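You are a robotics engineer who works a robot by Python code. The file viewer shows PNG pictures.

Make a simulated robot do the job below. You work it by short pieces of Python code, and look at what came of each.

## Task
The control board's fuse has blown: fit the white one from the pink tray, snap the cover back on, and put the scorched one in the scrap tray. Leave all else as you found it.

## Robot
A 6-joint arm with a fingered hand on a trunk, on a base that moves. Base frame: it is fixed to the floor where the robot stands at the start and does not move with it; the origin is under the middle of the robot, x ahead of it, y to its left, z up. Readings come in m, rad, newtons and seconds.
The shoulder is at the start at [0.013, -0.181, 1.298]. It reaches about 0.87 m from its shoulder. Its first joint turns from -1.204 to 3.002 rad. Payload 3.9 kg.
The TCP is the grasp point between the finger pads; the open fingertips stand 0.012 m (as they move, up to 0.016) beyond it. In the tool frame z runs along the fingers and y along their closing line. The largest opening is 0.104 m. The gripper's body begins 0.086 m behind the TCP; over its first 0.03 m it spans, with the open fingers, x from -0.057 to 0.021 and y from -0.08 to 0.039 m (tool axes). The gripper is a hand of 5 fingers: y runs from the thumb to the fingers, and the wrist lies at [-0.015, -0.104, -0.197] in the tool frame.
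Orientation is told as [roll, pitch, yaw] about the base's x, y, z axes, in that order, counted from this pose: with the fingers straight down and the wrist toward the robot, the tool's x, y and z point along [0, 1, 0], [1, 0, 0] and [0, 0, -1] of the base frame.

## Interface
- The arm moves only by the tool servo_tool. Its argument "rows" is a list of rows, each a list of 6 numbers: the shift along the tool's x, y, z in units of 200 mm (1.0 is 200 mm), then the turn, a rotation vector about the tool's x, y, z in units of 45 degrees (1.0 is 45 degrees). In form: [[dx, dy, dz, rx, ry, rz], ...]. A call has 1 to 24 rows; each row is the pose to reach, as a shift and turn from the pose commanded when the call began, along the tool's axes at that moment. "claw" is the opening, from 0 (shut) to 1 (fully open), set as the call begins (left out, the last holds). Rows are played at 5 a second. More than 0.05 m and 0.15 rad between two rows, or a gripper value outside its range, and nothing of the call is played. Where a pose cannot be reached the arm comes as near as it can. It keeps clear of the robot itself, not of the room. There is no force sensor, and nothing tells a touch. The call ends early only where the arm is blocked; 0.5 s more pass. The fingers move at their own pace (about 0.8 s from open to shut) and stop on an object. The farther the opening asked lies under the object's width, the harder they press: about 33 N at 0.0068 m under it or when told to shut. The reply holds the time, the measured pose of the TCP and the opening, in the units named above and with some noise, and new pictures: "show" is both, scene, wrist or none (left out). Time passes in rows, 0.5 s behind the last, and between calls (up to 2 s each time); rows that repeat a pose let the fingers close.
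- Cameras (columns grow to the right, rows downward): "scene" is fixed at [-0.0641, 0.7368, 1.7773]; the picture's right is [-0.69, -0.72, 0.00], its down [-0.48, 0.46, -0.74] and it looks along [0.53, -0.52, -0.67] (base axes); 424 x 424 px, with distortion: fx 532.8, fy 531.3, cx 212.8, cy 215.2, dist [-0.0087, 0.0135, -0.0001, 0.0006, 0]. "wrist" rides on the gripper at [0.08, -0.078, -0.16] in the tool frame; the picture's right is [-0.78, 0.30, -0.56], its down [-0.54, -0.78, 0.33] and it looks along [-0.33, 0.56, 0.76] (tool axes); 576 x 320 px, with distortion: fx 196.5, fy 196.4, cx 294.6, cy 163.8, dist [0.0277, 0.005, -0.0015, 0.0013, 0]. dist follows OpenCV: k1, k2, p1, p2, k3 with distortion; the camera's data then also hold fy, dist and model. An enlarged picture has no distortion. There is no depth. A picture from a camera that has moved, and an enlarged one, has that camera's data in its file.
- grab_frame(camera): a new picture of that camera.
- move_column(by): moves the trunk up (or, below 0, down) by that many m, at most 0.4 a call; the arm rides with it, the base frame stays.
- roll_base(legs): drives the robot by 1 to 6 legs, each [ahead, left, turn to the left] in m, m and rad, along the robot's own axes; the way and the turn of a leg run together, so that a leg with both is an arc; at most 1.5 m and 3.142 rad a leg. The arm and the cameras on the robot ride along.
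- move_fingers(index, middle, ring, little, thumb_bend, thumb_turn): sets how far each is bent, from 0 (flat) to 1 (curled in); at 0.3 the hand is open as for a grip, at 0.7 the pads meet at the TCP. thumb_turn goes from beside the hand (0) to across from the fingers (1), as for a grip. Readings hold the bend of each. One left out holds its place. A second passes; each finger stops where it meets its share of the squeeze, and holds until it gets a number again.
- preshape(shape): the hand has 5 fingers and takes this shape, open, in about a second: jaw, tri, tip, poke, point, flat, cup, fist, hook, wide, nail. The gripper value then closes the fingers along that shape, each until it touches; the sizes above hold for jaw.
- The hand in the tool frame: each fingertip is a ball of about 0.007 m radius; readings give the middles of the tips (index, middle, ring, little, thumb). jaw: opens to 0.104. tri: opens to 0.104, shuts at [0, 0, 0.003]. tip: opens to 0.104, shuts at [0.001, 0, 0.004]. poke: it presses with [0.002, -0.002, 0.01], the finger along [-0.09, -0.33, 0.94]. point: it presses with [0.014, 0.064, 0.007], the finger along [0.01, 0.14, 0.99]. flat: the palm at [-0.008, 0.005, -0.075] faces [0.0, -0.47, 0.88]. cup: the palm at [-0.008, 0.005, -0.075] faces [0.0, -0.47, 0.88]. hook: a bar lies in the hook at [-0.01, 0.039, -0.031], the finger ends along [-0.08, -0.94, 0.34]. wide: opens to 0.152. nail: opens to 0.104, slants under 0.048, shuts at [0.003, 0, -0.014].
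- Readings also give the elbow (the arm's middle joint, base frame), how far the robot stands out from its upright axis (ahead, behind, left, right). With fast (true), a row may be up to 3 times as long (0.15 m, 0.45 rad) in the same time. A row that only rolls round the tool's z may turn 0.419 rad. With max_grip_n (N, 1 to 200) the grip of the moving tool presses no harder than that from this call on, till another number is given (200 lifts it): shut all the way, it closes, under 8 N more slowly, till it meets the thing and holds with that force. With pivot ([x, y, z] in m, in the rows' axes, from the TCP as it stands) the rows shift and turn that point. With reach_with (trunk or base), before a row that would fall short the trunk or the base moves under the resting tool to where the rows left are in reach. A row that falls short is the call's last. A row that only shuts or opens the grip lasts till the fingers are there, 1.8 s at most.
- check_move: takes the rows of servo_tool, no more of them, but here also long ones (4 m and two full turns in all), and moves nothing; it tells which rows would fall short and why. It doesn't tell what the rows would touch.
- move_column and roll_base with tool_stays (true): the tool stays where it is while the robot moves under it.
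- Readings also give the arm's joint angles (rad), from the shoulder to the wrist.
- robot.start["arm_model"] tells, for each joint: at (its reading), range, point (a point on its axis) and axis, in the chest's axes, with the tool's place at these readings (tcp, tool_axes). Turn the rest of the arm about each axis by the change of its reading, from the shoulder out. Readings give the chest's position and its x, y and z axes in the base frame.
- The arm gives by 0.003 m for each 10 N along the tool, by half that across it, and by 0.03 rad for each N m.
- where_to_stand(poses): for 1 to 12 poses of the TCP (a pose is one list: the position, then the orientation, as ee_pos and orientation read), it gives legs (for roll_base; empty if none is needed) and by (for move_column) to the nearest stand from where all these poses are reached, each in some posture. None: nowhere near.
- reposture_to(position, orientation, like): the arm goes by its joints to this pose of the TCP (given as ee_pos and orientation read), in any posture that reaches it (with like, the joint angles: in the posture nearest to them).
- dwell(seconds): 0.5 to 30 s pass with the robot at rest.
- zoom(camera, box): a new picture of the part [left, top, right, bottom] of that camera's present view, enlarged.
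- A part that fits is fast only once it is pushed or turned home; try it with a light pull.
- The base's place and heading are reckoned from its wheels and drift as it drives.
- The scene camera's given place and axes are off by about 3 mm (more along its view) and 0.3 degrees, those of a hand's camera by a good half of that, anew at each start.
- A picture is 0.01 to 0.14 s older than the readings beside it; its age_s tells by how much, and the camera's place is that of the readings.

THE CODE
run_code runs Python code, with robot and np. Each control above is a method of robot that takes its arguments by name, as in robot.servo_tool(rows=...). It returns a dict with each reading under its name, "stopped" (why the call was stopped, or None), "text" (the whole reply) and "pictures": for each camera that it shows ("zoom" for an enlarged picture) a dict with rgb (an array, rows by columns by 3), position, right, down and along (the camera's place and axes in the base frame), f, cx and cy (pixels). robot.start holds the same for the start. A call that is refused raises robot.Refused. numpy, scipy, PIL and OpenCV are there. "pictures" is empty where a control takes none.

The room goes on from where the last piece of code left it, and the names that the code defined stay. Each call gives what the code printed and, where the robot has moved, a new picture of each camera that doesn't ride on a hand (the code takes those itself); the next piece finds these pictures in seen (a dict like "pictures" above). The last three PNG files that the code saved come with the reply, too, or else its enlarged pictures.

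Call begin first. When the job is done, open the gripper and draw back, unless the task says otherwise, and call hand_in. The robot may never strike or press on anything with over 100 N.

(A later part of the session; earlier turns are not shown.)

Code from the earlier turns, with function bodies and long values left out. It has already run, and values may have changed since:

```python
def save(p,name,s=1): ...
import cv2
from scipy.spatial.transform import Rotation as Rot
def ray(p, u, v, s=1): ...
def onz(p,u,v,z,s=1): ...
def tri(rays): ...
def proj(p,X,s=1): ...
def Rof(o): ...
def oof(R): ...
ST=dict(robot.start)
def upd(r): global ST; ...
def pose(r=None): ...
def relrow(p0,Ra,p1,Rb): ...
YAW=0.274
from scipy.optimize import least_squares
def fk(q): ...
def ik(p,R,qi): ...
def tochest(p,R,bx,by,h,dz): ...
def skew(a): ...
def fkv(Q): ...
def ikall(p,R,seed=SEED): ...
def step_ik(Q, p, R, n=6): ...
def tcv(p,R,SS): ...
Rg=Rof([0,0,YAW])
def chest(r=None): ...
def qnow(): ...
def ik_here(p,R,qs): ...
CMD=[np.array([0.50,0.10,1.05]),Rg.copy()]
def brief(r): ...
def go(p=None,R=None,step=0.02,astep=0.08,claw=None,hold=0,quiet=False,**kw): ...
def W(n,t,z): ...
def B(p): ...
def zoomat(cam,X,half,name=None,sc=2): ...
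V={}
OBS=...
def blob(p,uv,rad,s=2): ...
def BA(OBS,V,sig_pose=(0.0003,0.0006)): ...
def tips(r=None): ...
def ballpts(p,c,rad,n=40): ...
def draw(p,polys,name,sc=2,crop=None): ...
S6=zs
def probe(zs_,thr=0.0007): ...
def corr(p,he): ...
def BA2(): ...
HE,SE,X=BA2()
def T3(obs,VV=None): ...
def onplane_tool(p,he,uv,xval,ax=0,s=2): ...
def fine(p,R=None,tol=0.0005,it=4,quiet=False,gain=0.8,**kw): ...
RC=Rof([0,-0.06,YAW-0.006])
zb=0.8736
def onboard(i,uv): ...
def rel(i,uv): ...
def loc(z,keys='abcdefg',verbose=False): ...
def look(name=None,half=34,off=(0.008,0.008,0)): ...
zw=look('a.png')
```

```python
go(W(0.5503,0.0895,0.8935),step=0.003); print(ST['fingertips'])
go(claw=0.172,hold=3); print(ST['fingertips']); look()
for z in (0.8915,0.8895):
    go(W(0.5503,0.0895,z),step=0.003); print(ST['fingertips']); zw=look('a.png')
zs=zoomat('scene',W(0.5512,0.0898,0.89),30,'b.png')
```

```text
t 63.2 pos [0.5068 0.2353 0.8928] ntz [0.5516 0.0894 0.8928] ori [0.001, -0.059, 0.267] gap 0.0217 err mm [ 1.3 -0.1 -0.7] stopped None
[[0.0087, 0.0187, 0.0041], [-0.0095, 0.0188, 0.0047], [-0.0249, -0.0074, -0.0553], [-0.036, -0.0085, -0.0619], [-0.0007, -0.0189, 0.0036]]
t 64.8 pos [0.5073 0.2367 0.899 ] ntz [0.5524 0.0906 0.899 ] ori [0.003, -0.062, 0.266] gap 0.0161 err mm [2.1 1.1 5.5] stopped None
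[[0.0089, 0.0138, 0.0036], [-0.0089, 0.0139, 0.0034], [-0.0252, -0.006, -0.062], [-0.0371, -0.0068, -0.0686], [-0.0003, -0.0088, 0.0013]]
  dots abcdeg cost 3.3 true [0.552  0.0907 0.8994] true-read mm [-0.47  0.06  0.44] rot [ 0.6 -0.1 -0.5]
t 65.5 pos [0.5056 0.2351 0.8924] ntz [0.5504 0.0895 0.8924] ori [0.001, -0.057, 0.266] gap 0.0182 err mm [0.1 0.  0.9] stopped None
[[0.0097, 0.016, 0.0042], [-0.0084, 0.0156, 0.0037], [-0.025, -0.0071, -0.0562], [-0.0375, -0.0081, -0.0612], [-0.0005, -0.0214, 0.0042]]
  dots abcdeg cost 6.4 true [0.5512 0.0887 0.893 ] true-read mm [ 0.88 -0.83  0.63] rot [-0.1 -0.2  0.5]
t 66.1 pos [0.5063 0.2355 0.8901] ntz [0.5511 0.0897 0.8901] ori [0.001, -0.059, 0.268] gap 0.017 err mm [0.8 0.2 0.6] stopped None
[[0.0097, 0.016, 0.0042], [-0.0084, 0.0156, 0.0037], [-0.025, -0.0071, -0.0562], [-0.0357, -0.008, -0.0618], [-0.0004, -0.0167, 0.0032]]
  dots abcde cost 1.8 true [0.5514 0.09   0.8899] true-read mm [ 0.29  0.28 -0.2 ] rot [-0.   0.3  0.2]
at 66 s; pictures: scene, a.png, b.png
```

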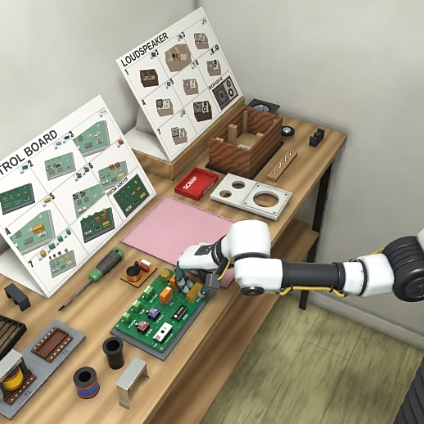

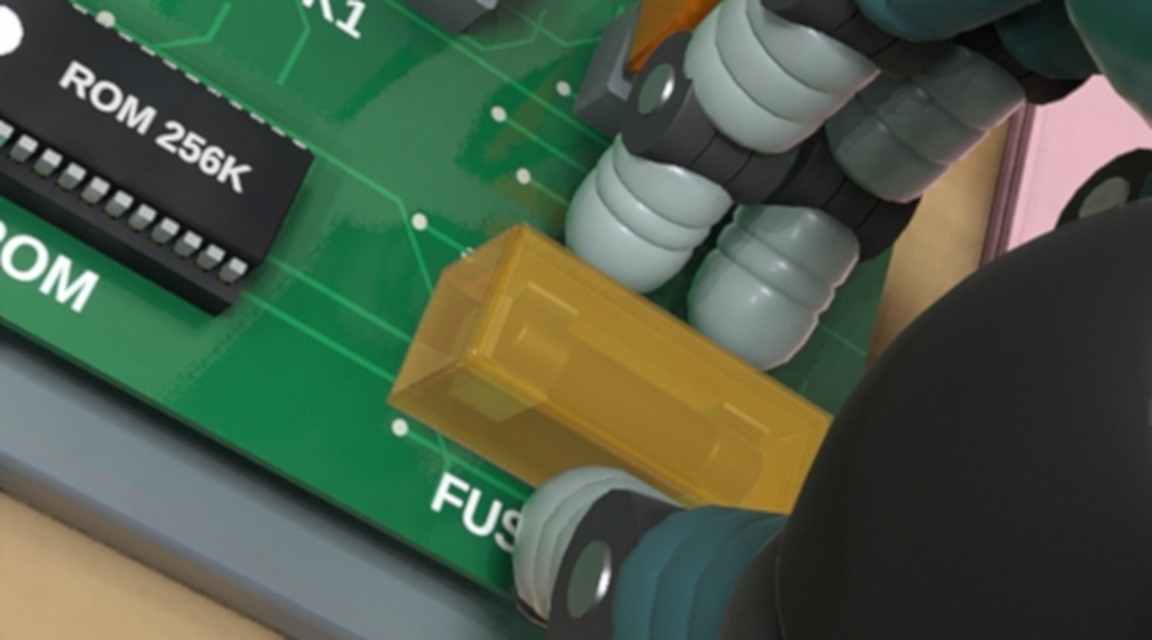

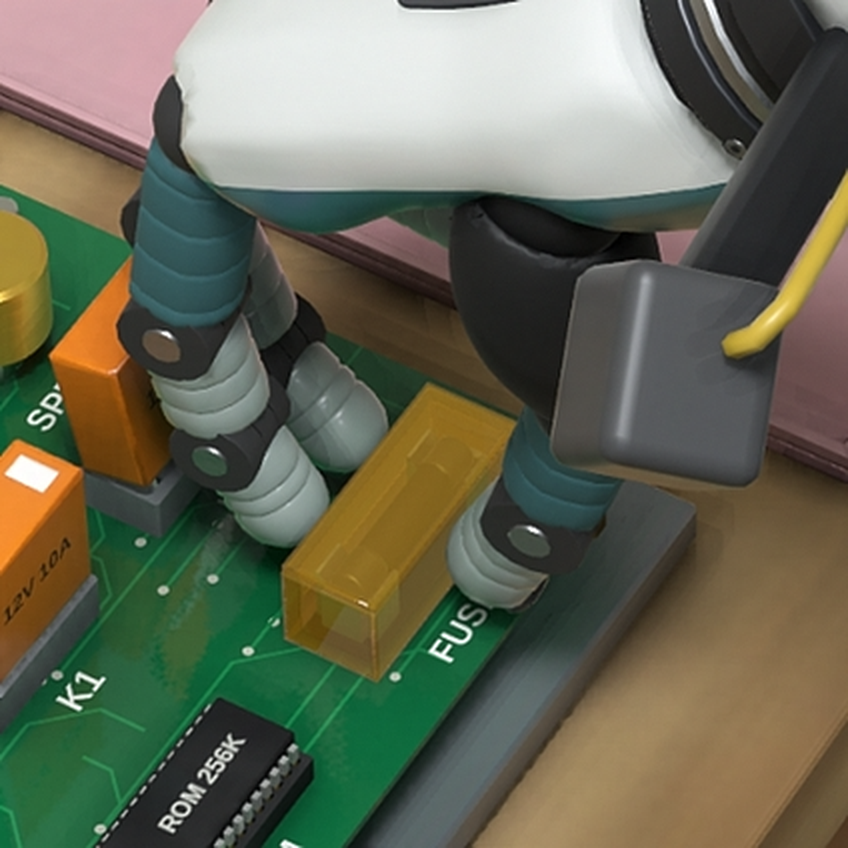

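```python
go(W(0.5505,0.0895,0.888),step=0.003); print(ST['fingertips']); look()
r=go(claw=0,max_grip_n=14,hold=6); print(ST['fingertips'],r['bend']); zw=look('a.png'); G0=zw
zs=zoomat('scene',W(0.5512,0.0898,0.89),30,'b.png')
```

```text
t 66.6 pos [0.506  0.2345 0.8896] ntz [0.5506 0.0888 0.8896] ori [-0.001, -0.06, 0.267] gap 0.017 err mm [ 0.1 -0.7  1.6] stopped None
[[0.0097, 0.016, 0.0042], [-0.0084, 0.0156, 0.0037], [-0.025, -0.0071, -0.0562], [-0.0357, -0.008, -0.0618], [-0.0004, -0.0167, 0.0032]]
  dots abcde cost 8.3 true [0.5504 0.0877 0.8906] true-read mm [-0.21 -1.11  0.97] rot [ 0.2 -0.8 -0. ]
t 68.7 pos [0.5066 0.2359 0.8874] ntz [0.5515 0.09   0.8874] ori [0.001, -0.059, 0.268] gap 0.0119 err mm [ 1.   0.5 -0.6] stopped None
[[0.0088, 0.0129, 0.0039], [-0.0085, 0.0128, 0.0048], [-0.0255, -0.005, -0.0653], [-0.0364, -0.0065, -0.0705], [-0.0004, -0.0129, 0.0024]] [0.65, 0.66, 1.0, 1.0, 0.66, 1.0]
  dots abcde cost 1.4 true [0.5513 0.0898 0.8872] true-read mm [-0.22 -0.18 -0.22] rot [-0.1  0.1  0.1]
at 69 s; pictures: scene, a.png, b.png
```

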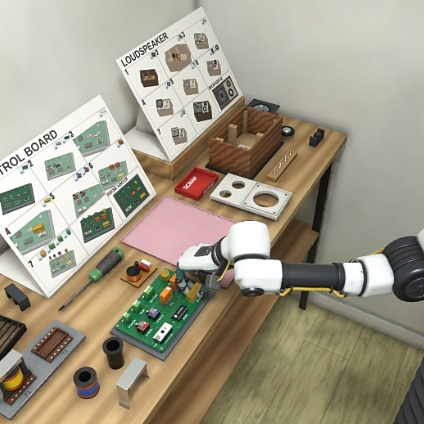

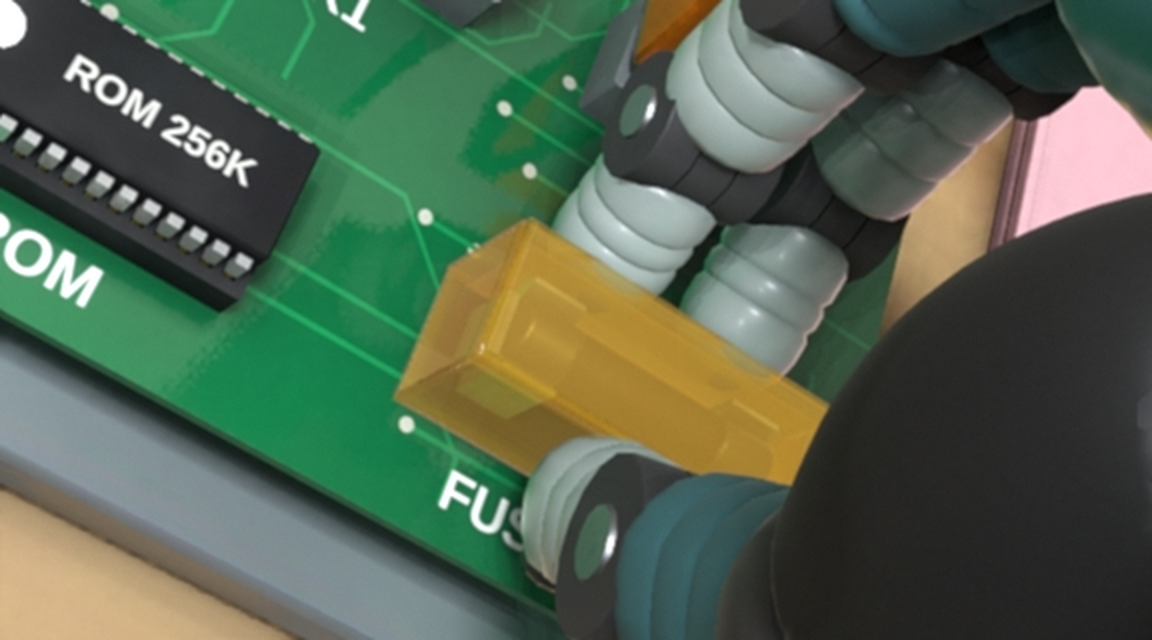

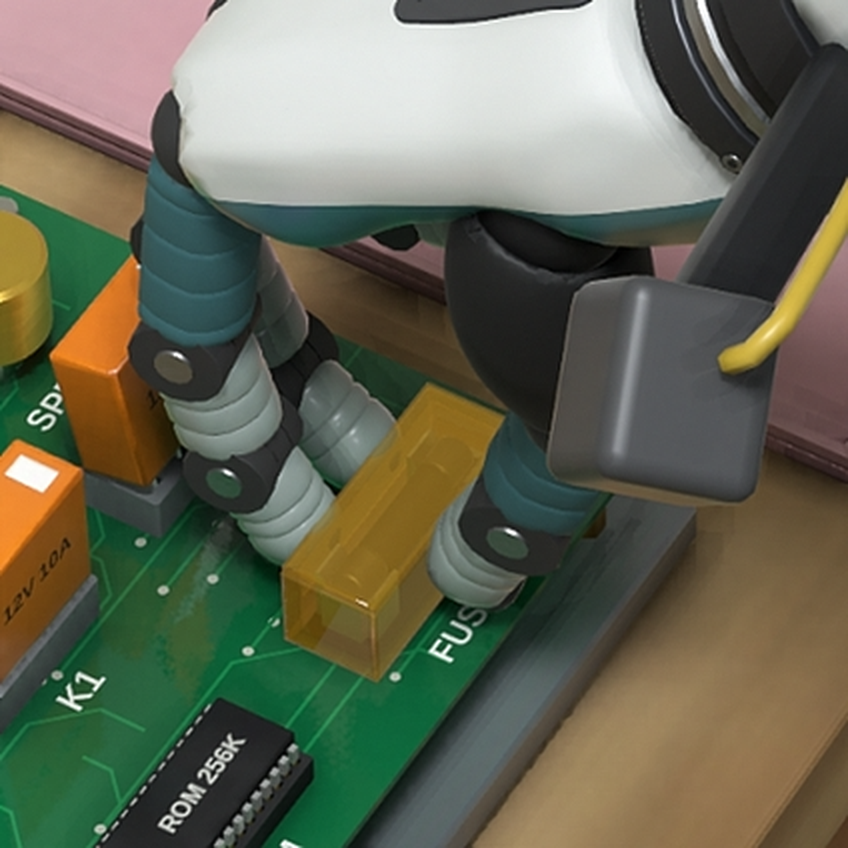

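```python
for z in (0.890,0.892,0.894,0.896):
    go(W(0.551,0.0898,z),step=0.002); print(ST['fingertips'][0],ST['fingertips'][4]); zw=look('a.png')
zs=zoomat('scene',W(0.5512,0.0898,0.89),30,'b.png')
```

```text
t 69.3 pos [0.5069 0.2359 0.8878] ntz [0.5518 0.0899 0.8878] ori [0.0, -0.057, 0.268] gap 0.0107 err mm [ 0.8  0.1 -2.2] stopped None
[0.0088, 0.0129, 0.0039] [0.0001, -0.0138, 0.0036]
  dots abcde cost 5.2 true [0.5521 0.089  0.8885] true-read mm [ 0.31 -0.97  0.65] rot [ 0.1 -0.4 -0.4]
t 70.6 pos [0.5072 0.235  0.8914] ntz [0.5519 0.089  0.8914] ori [0.002, -0.059, 0.267] gap 0.0107 err mm [ 0.9 -0.8 -0.6] stopped None
[0.0088, 0.0129, 0.0039] [0.0001, -0.0138, 0.0036]
  dots abcde cost 8.5 true [0.5517 0.0879 0.8924] true-read mm [-0.17 -1.09  0.99] rot [ 0.3 -0.9 -0.3]
t 71.2 pos [0.5067 0.2354 0.8933] ntz [0.5515 0.0895 0.8933] ori [0.002, -0.058, 0.266] gap 0.0107 err mm [ 0.5 -0.3 -0.7] stopped None
[0.0088, 0.0129, 0.0039] [0.0001, -0.0138, 0.0036]
  dots abcdeg cost 1.8 true [0.5517 0.0891 0.8932] true-read mm [ 0.2  -0.46 -0.11] rot [-0.1  0.1  0.1]
t 71.6 pos [0.507  0.2359 0.8961] ntz [0.5519 0.0899 0.8961] ori [0.002, -0.06, 0.268] gap 0.0107 err mm [0.9 0.1 0.1] stopped None
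[0.0088, 0.0129, 0.0039] [0.0001, -0.0138, 0.0036]
  dots abcdeg cost 6.4 true [0.5516 0.0908 0.8952] true-read mm [-0.3   0.91 -0.88] rot [0.4 0.6 0. ]
at 72 s; pictures: scene, a.png, b.png
```

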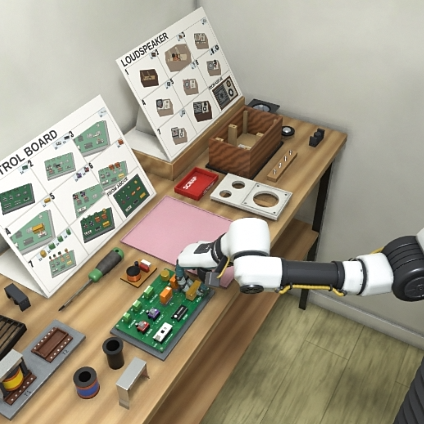

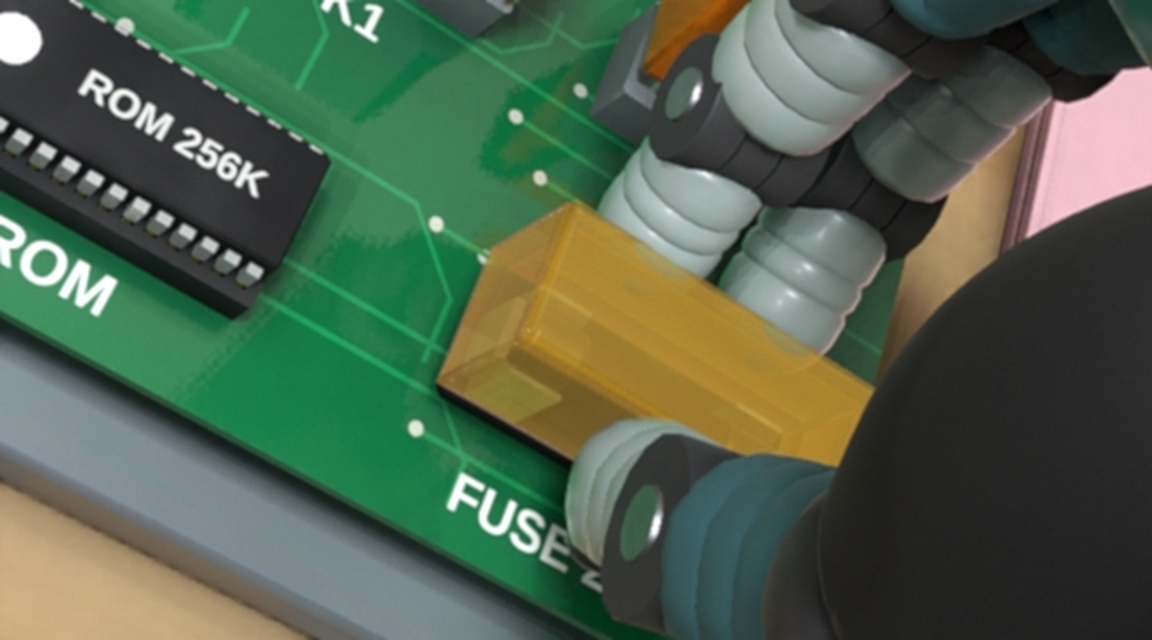

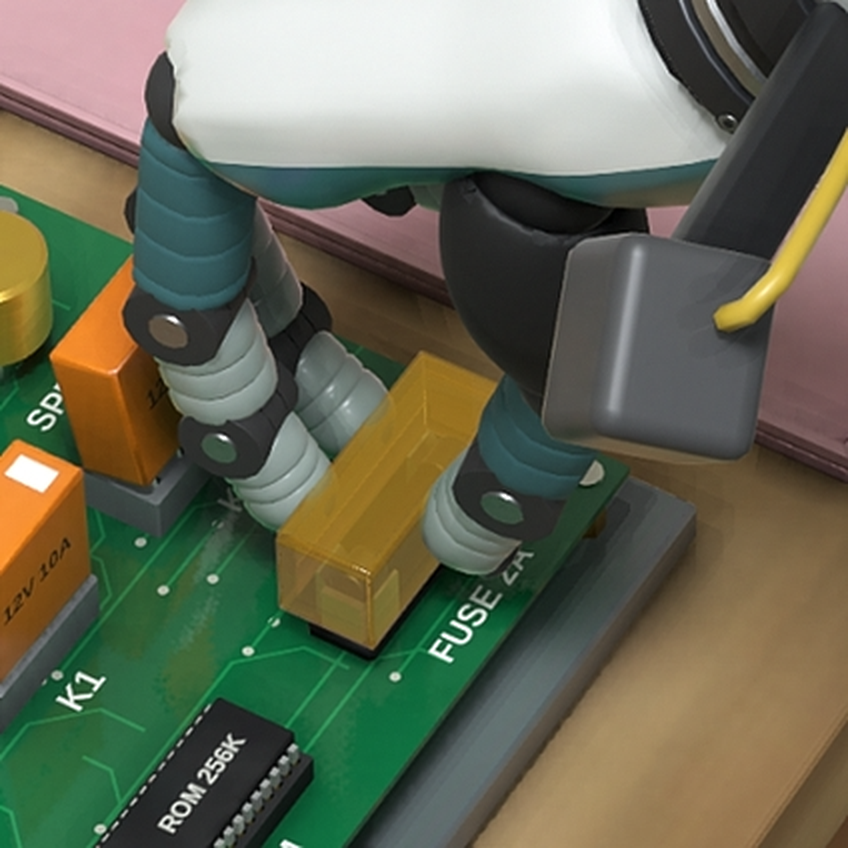

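```python
go(W(0.551,0.0898,0.912),step=0.004)
go(W(0.551,0.0898,0.93),step=0.01); G1=look('a.png')
go(W(0.57,-0.035,0.93),step=0.02)
go(W(0.57,-0.035,0.876),step=0.012,hold=1)
zw=zoomat('wrist',ST['ee_pos'],34,'b.png'); zs=zoomat('scene',W(0.5512,0.0898,0.88),18,'c.png'); SH=zs
```

```text
t 72.8 pos [0.5065 0.2351 0.9118] ntz [0.5512 0.0893 0.9118] ori [0.001, -0.057, 0.267] gap 0.0106 err mm [ 0.2 -0.5 -0.2] stopped None
t 73.5 pos [0.5065 0.2355 0.9288] ntz [0.5513 0.0897 0.9288] ori [0.002, -0.061, 0.267] gap 0.0106 err mm [ 0.3 -0.1 -1.2] stopped None
  dots abcdefg cost 10.6 true [0.5508 0.0893 0.9285] true-read mm [-0.57 -0.37 -0.3 ] rot [ 1.2  0.8 -2.3]
t 75.5 pos [0.5588 0.1198 0.9291] ntz [ 0.5704 -0.0359  0.9291] ori [0.002, -0.061, 0.267] gap 0.0106 err mm [ 0.4 -0.9 -0.9] stopped None
t 77.5 pos [0.559  0.121  0.8768] ntz [ 0.5709 -0.0348  0.8768] ori [0.002, -0.061, 0.267] gap 0.0107 err mm [0.9 0.2 0.8] stopped None
at 78 s; pictures: scene, a.png, b.png, c.png
```

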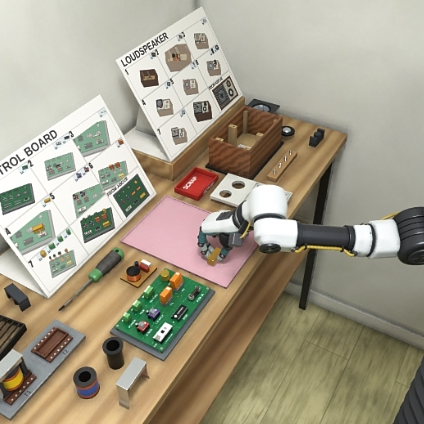

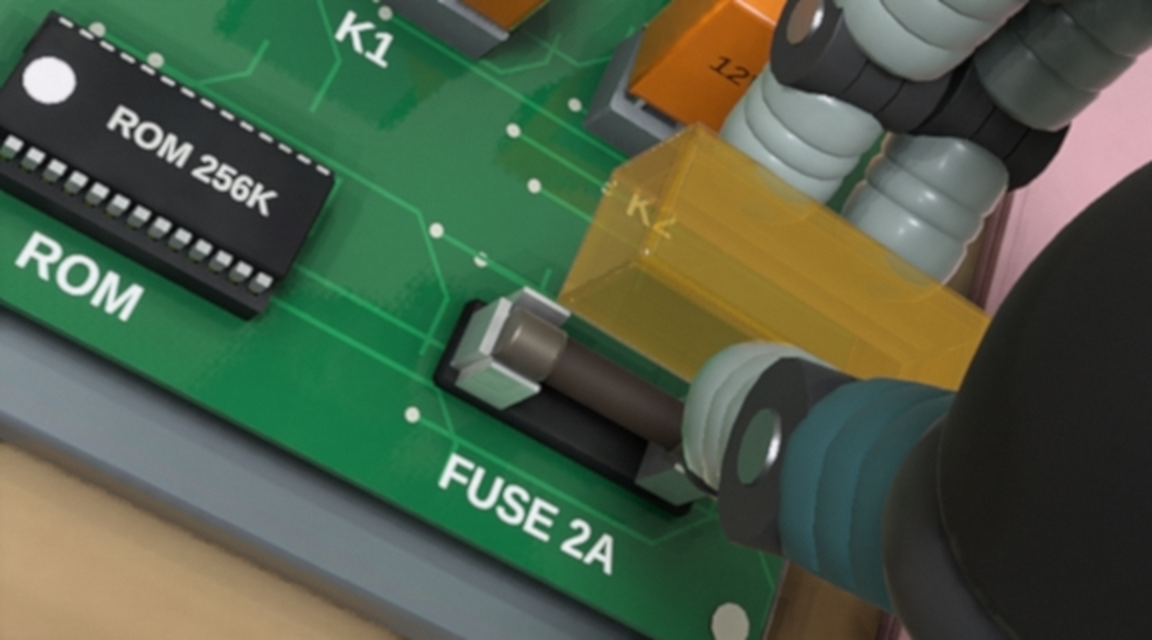

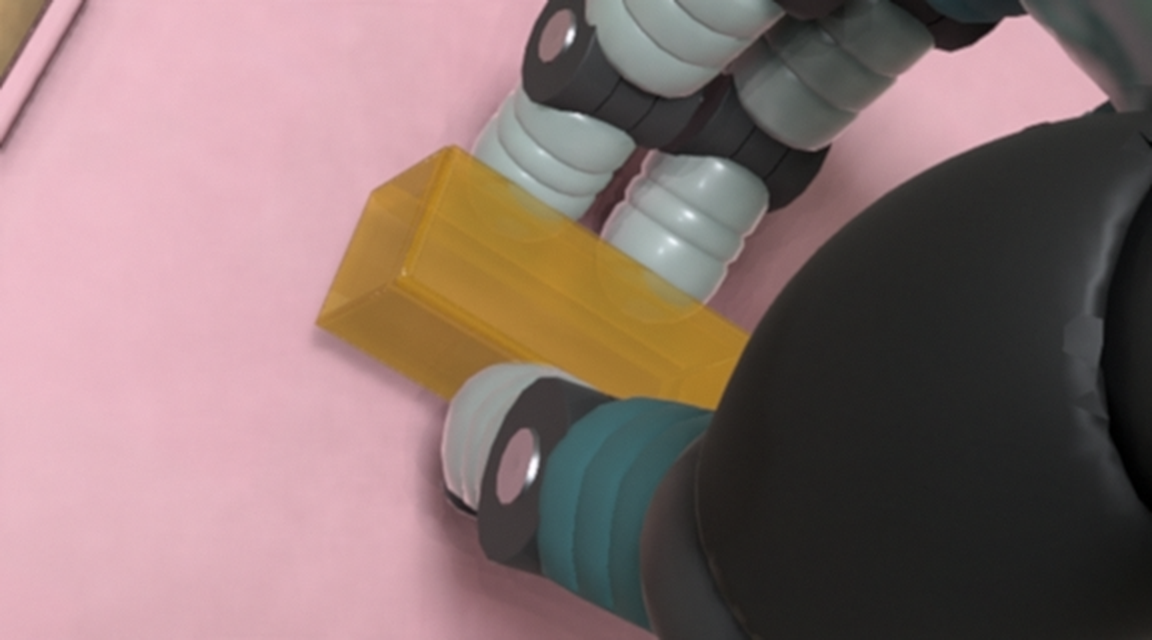

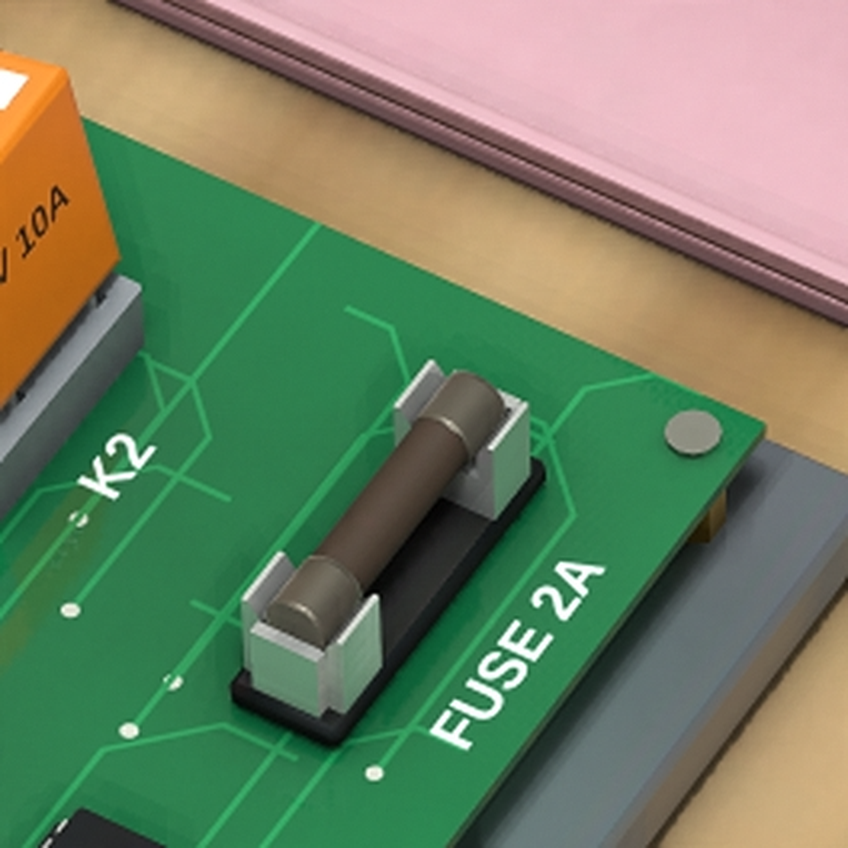

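```python
for z in (0.872,0.870,0.8685):
    go(W(0.57,-0.035,z),step=0.002)
CP=(CMD[0].copy(),CMD[1].copy(),pose())
go(claw=0.3,hold=4); print(ST['fingertips'])
go(W(0.57,-0.035,0.93),step=0.008)
zw=zoomat('wrist',W(0.57,-0.035,0.865),34,'a.png'); V[20]=zw
zs=zoomat('scene',W(0.597,0.11,0.89),22,'b.png')
save(S6,'c.png',2)
```

```text
t 78.2 pos [0.5583 0.1203 0.8723] ntz [ 0.57   -0.0353  0.8723] ori [0.002, -0.061, 0.267] gap 0.0107 err mm [ 0.  -0.3  0.3] stopped None
t 78.7 pos [0.5599 0.1195 0.8714] ntz [ 0.5713 -0.0365  0.8714] ori [0.002, -0.061, 0.267] gap 0.0107 err mm [ 1.3 -1.5  1.4] stopped None
t 79.3 pos [0.5585 0.1206 0.8696] ntz [ 0.5703 -0.035   0.8696] ori [0.002, -0.061, 0.267] gap 0.0107 err mm [ 0.3 -0.   1.1] stopped None
t 81.1 pos [0.5584 0.1204 0.8695] ntz [ 0.5701 -0.0352  0.8695] ori [0.002, -0.061, 0.267] gap 0.0319 err mm [ 0.1 -0.2  1. ] stopped None
[[0.0091, 0.022, 0.0041], [-0.0083, 0.0232, 0.0047], [-0.0251, -0.0089, -0.0552], [-0.0376, -0.0078, -0.0628], [0.0003, -0.0239, 0.0029]]
t 83.3 pos [0.5592 0.1199 0.9306] ntz [ 0.5708 -0.0359  0.9306] ori [0.0, -0.061, 0.267] gap 0.0319 err mm [ 0.8 -0.9  0.6] stopped None
at 83 s; pictures: scene, a.png, b.png, c.png
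```

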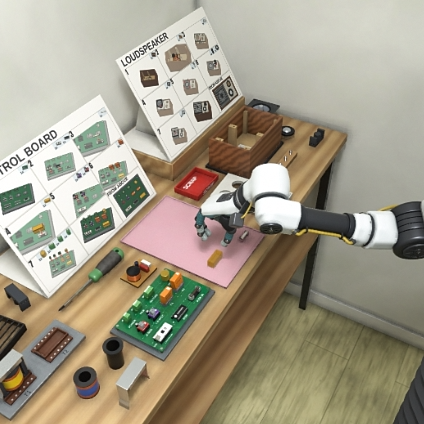

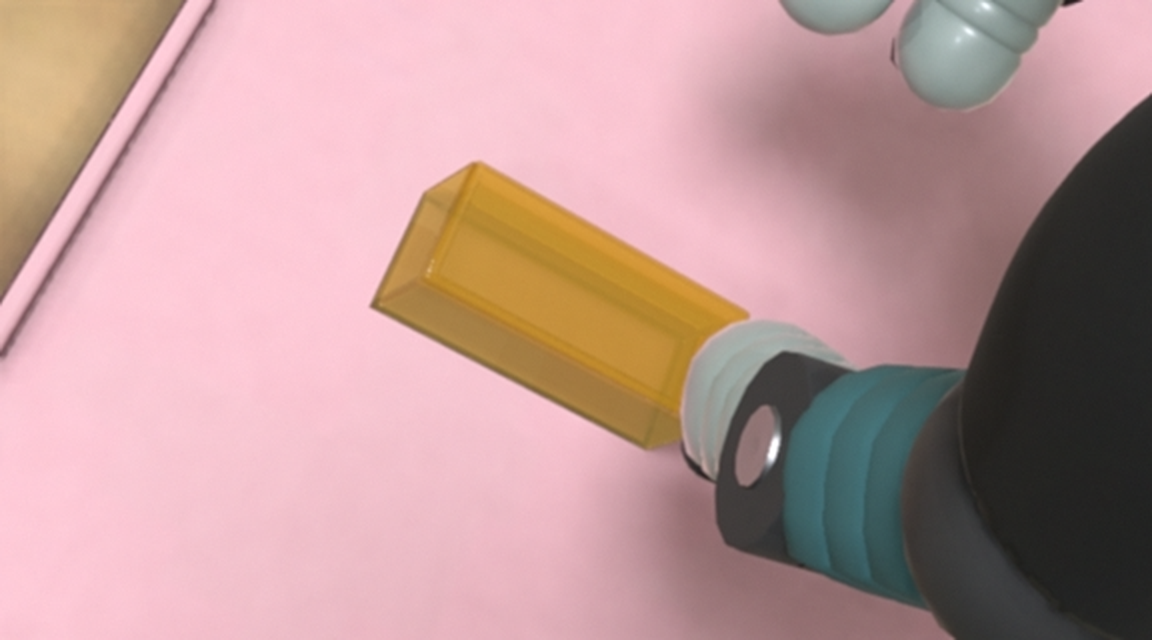

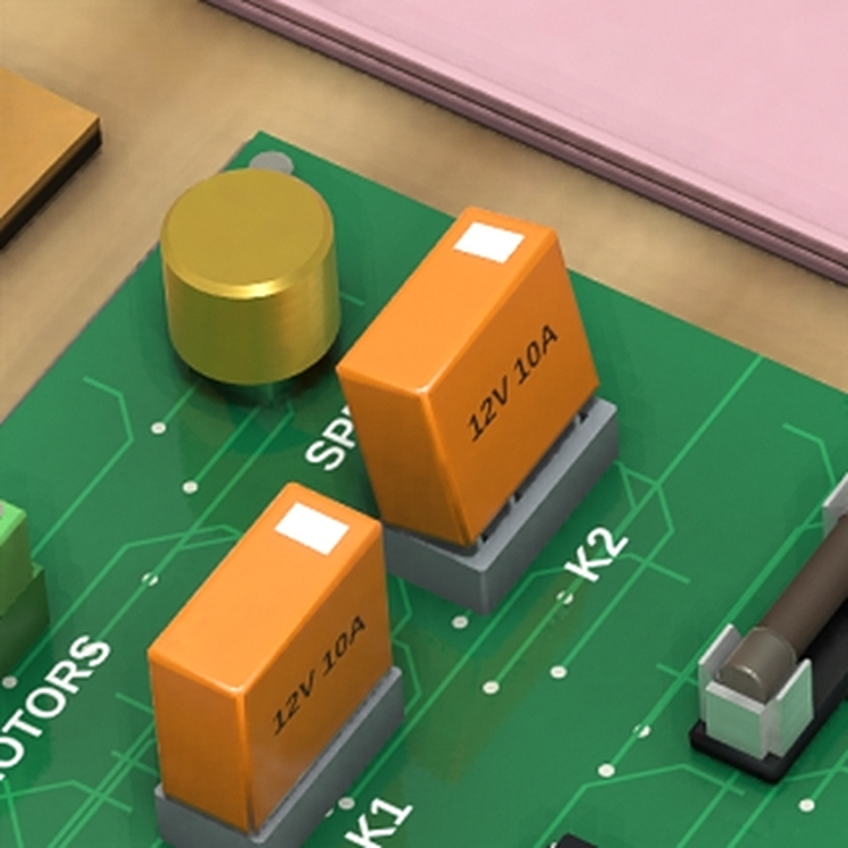

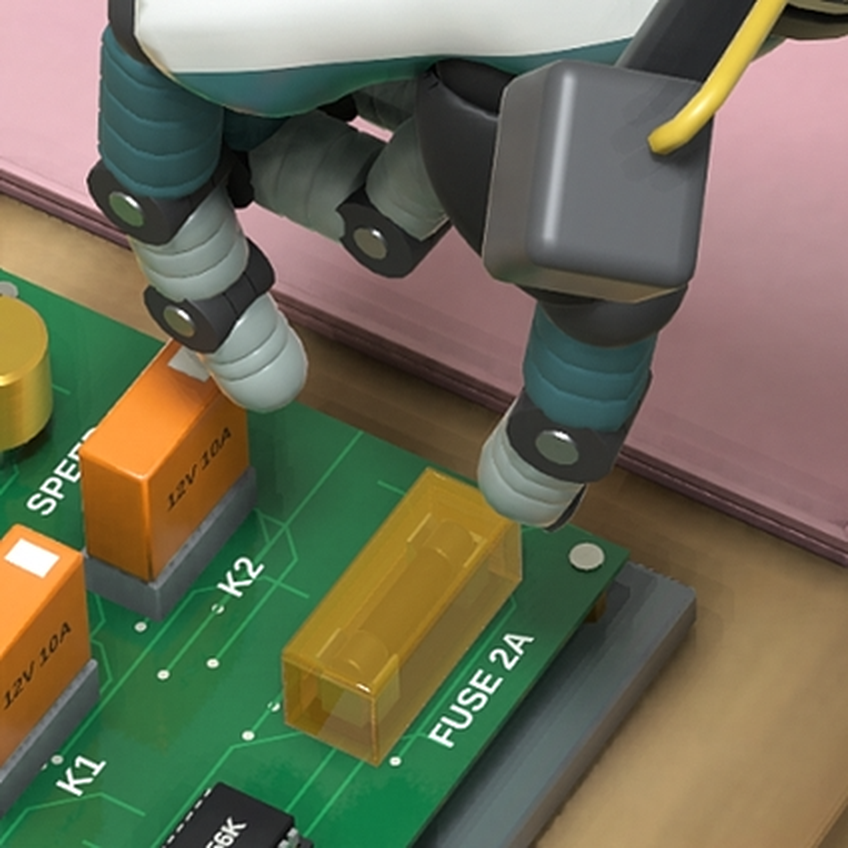

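```python
go(W(0.57,-0.035,0.95),step=0.02)
r=upd(robot.preshape(shape='tip'))
go(claw=0.14,hold=3,max_grip_n=14)
for k,(n,t,z) in zip([21,22,23],[(0.52,0.0,0.945),(0.628,0.02,0.945),(0.60,0.11,0.945)]):
    go(W(n,t,z),Rg,step=0.025,hold=3)
    V[k]=look('v%d.png'%k,half=34)
print(ST['fingertips'])
```

```text
t 84.0 pos [0.5599 0.1208 0.9499] ntz [ 0.5717 -0.0352  0.9499] ori [0.002, -0.061, 0.267] gap 0.0319 err mm [ 1.7 -0.2 -0.1] stopped None
t 87.6 pos [0.5599 0.1208 0.9496] ntz [ 0.5717 -0.0352  0.9496] ori [0.002, -0.061, 0.267] gap 0.0131 err mm [ 1.7 -0.2 -0.4] stopped None
t 89.5 pos [0.5026 0.1403 0.9461] ntz [ 0.5218 -0.0009  0.9461] ori [0.002, 0.0, 0.273] gap 0.0131 err mm [ 1.8 -0.9  1.1] stopped None
  dots abcdeg cost 8.2 true [ 0.5227 -0.0001  0.9463] true-read mm [0.87 0.8  0.16] rot [ 1.5 -0.4 -1.5]
t 91.1 pos [0.5988 0.19   0.9457] ntz [0.6279 0.0209 0.9457] ori [0.002, 0.0, 0.273] gap 0.0131 err mm [-0.1  0.9  0.7] stopped None
  dots abcd cost 7.5 true [0.6264 0.0212 0.9457] true-read mm [-1.47  0.34  0.01] rot [-0.1  1.2  0.8]
t 92.6 pos [0.5492 0.2704 0.9463] ntz [0.6019 0.1117 0.9463] ori [0.002, 0.0, 0.273] gap 0.0131 err mm [1.9 1.7 1.3] stopped None
  dots abcdefg cost 1.8 true [0.6016 0.1122 0.946 ] true-read mm [-0.29  0.52 -0.32] rot [0.3 0.1 0.3]
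[[0.0011, 0.0153, 0.0038], [-0.009, -0.0044, -0.0472], [-0.0251, -0.007, -0.0541], [-0.0363, -0.0079, -0.0622], [-0.0002, -0.0155, 0.0028]]
at 93 s; pictures: scene, v21.png, v22.png, v23.png
```

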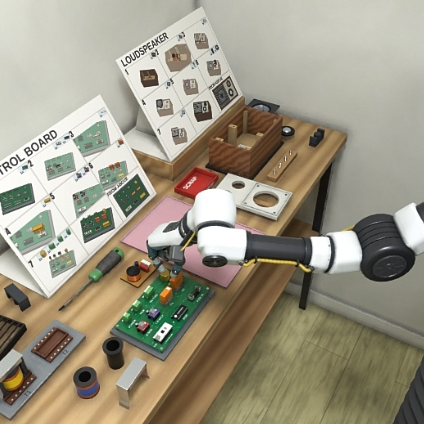

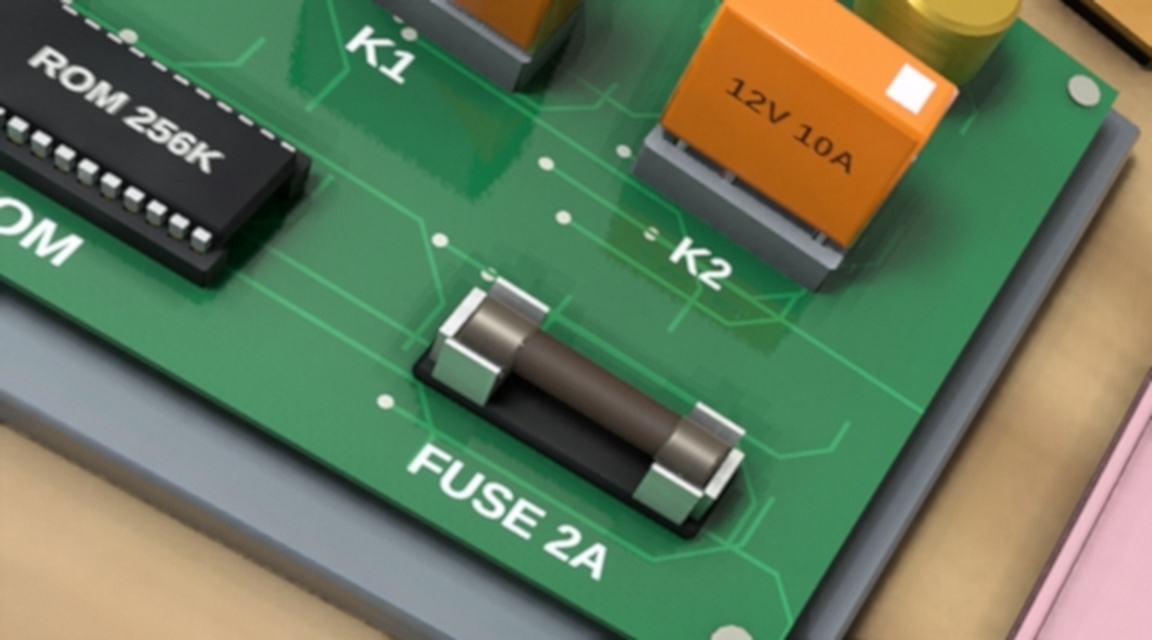

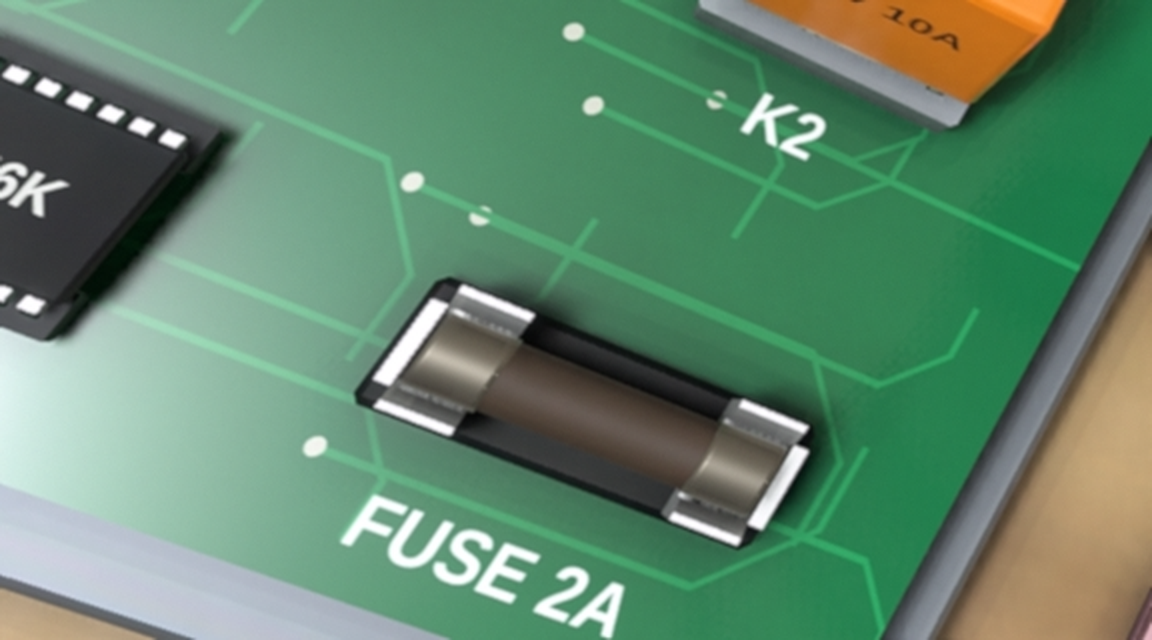

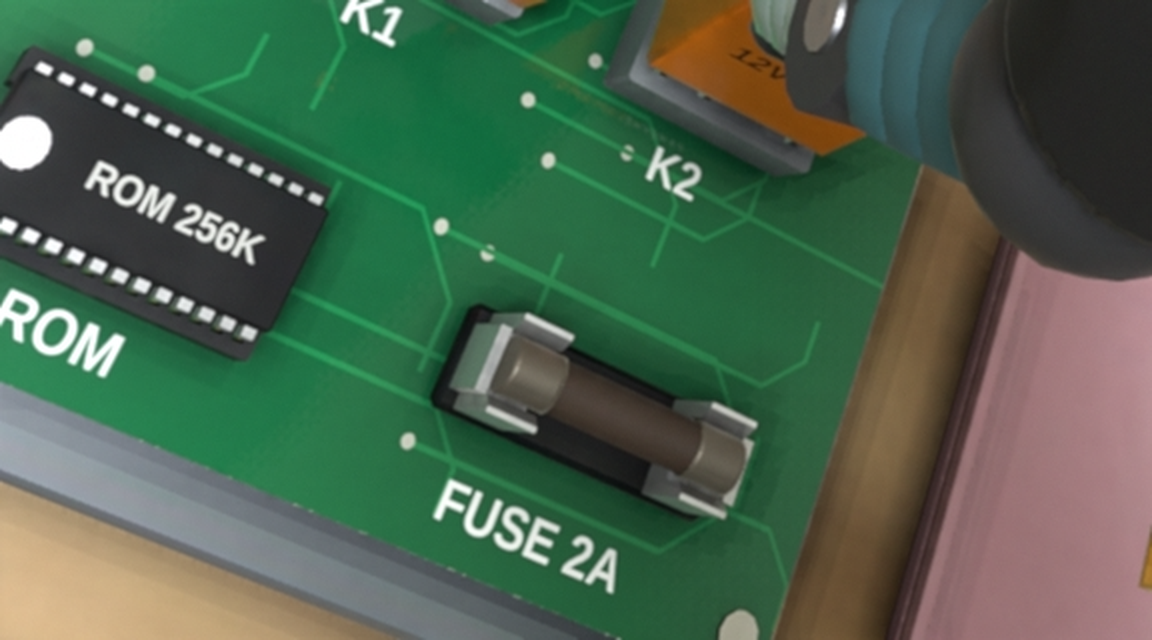

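```python
H={}
for nm,o in dict(fl_l=[(497,279),(461,286),(527,313)],fl_r=[(549,312),(535,317),(574,335)],fr_l=[(698,402),(741,399),(714,403)],fr_r=[(745,431),(809,427),(757,424)],
  nl_l=[(446,340),(375,406),(486,408)],nl_r=[(496,374),(451,436),(535,433)],nr_l=[(652,467),(669,518),(680,497)],nr_r=[(699,498),(738,546),(724,518)],
  el_f=[(475,287),(432,297),(499,327)],el_n=[(440,329),(372,378),(475,387)],er_f=[(744,454),(810,451)],er_n=[(715,500),(763,531)],
  axL=[(524,349.5),(499.5,377),(557,386)],axR=[(668.5,438),(699,454.5),(690.5,448.5)],base_nl=[(412,369),(354,399),(431,401)],base_nr=[(691,538),(741,550),(693,519)],clipfoot=[(482,405),(452,433)]).items():
    H[nm],e=tri([ray(V[i]['cam'],*uv,2) for i,uv in zip([21,22,23],o)]); print(nm,B(H[nm]),np.round(np.array(e)*1000,2))
```

```text
fl_l [0.5566 0.1062 0.8861] [0.16 0.09 0.2 ]
fl_r [0.5566 0.0996 0.8858] [0.1  0.09 0.19]
fr_l [0.5564 0.08   0.8865] [0.1  0.19 0.13]
fr_r [0.5563 0.0734 0.8864] [0.09 0.11 0.06]
nl_l [0.5461 0.1063 0.8864] [0.03 0.12 0.11]
nl_r [0.5459 0.0998 0.8863] [0.15 0.07 0.09]
nr_l [0.5458 0.08   0.8864] [0.09 0.06 0.11]
nr_r [0.5457 0.0735 0.8861] [0.17 0.09 0.13]
el_f [0.5548 0.1078 0.8842] [0.13 0.22 0.33]
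el_n [0.5478 0.1078 0.8845] [0.07 0.08 0.05]
er_f [0.5547 0.0719 0.8843] [0.1 0.1]
er_n [0.5474 0.0719 0.884 ] [0.03 0.03]
axL [0.5511 0.0991 0.8851] [0.31 0.11 0.27]
axR [0.551  0.0804 0.8851] [0.25 0.3  0.29]
base_nl [0.5458 0.1085 0.8752] [0.1  0.18 0.12]
base_nr [0.5453 0.0715 0.8752] [0.06 0.15 0.15]
clipfoot [0.5459 0.0998 0.8766] [0.1 0.1]
at 93 s; pictures: none, as the robot has not moved
```

```python
RF=Rof([0,-0.08,YAW-0.009])
print([f for f in __import__('os').listdir('.') if 'scene' in f][-5:])
go(W(0.5505,0.0895,0.945),RF,step=0.02)
go(W(0.5505,0.0895,0.915),step=0.008); look()
go(W(0.5505,0.0895,0.90),step=0.004); look()
zs=zoomat('scene',W(0.565,0.0898,0.895),30,'c.png')
go(W(0.5505,0.0895,0.8885),step=0.003); zw=look('a.png'); print(ST['fingertips'])
zs=zoomat('scene',W(0.565,0.0898,0.895),30,'b.png')
```

```text
[]
t 93.8 pos [0.5074 0.2363 0.9453] ntz [0.5524 0.0902 0.9453] ori [-0.002, -0.08, 0.265] gap 0.0131 err mm [1.9 0.7 0.3] stopped None
t 95.0 pos [0.5063 0.2341 0.9155] ntz [0.5508 0.0884 0.9155] ori [-0.002, -0.08, 0.267] gap 0.0131 err mm [ 0.3 -1.1  0.5] stopped None
  dots abcdeg cost 9.5 true [0.5494 0.0878 0.9157] true-read mm [-1.32 -0.54  0.22] rot [ 0.4  0.4 -0.9]
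t 96.3 pos [0.5067 0.2352 0.8998] ntz [0.5514 0.0893 0.8998] ori [-0.002, -0.08, 0.265] gap 0.0131 err mm [ 0.9 -0.2 -0.2] stopped None
  dots abcdeg cost 8.6 true [0.5528 0.0892 0.9006] true-read mm [ 1.34 -0.08  0.81] rot [ 0.7 -0.4 -1. ]
t 97.5 pos [0.5067 0.2354 0.8895] ntz [0.5515 0.0895 0.8895] ori [-0.002, -0.08, 0.265] gap 0.0131 err mm [1. 0. 1.] stopped None
  dots abcdeg cost 3.8 true [0.5516 0.0892 0.8901] true-read mm [ 0.14 -0.35  0.57] rot [-0.5 -0.5  0.8]
[[0.0011, 0.0153, 0.0038], [-0.009, -0.0044, -0.0472], [-0.0251, -0.007, -0.0541], [-0.0363, -0.0079, -0.0622], [-0.0002, -0.0155, 0.0028]]
at 98 s; pictures: scene, c.png, a.png, b.png
```

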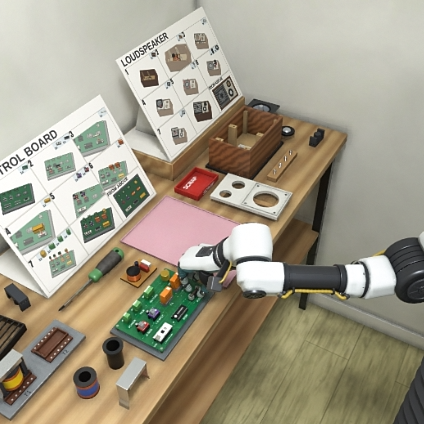

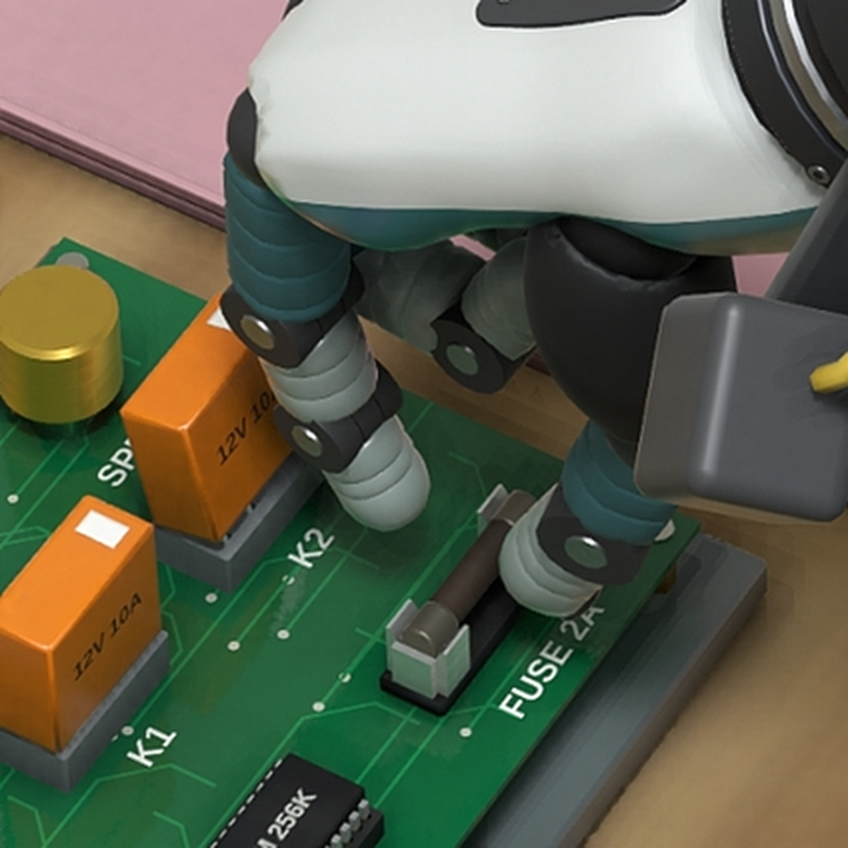

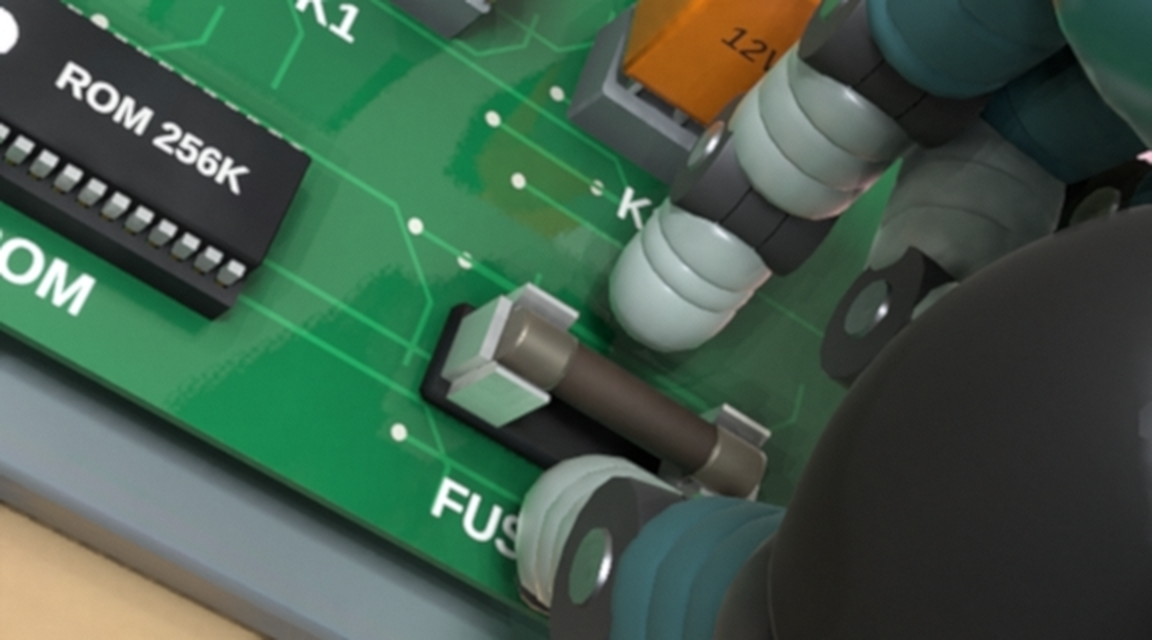

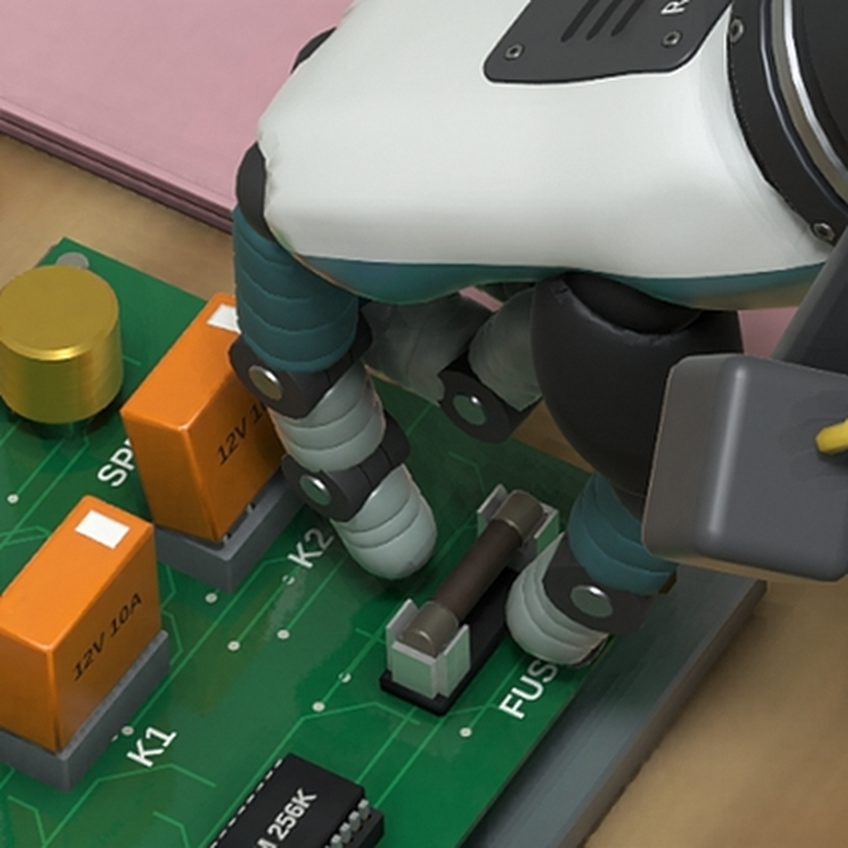

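```python
go(W(0.5505,0.0895,0.887),step=0.003); look()
r=go(claw=0,max_grip_n=14,hold=6); print(ST['fingertips'],r['bend']); zw=look('a.png'); F0=zw
print([B(x) for x in tips()])
zs=zoomat('scene',W(0.555,0.0898,0.89),22,'b.png')
```

```text
t 98.1 pos [0.506  0.2346 0.8867] ntz [0.5506 0.0889 0.8867] ori [-0.002, -0.08, 0.265] gap 0.0131 err mm [ 0.1 -0.6 -0.3] stopped None
  dots abcde cost 4.6 true [0.5513 0.0892 0.8874] true-read mm [0.68 0.22 0.71] rot [ 0.4 -0.5  0.1]
t 100.9 pos [0.5061 0.234  0.8877] ntz [0.5505 0.0883 0.8877] ori [-0.002, -0.078, 0.265] gap 0.0003 err mm [ 0.  -1.2  0.7] stopped None
[[0.0015, 0.007, 0.0044], [-0.0095, -0.0021, -0.0586], [-0.0253, -0.0053, -0.0661], [-0.0366, -0.0053, -0.0707], [0.0004, -0.0086, 0.0028]] [0.68, 1.0, 1.0, 1.0, 0.69, 1.0]
  dots abcde cost 3.5 true [0.551  0.0889 0.8881] true-read mm [0.45 0.56 0.38] rot [ 0.3 -0.4  0.2]
[array([0.5579, 0.0898, 0.8839]), array([0.5422, 0.0888, 0.8842])]
at 101 s; pictures: scene, a.png, b.png
```

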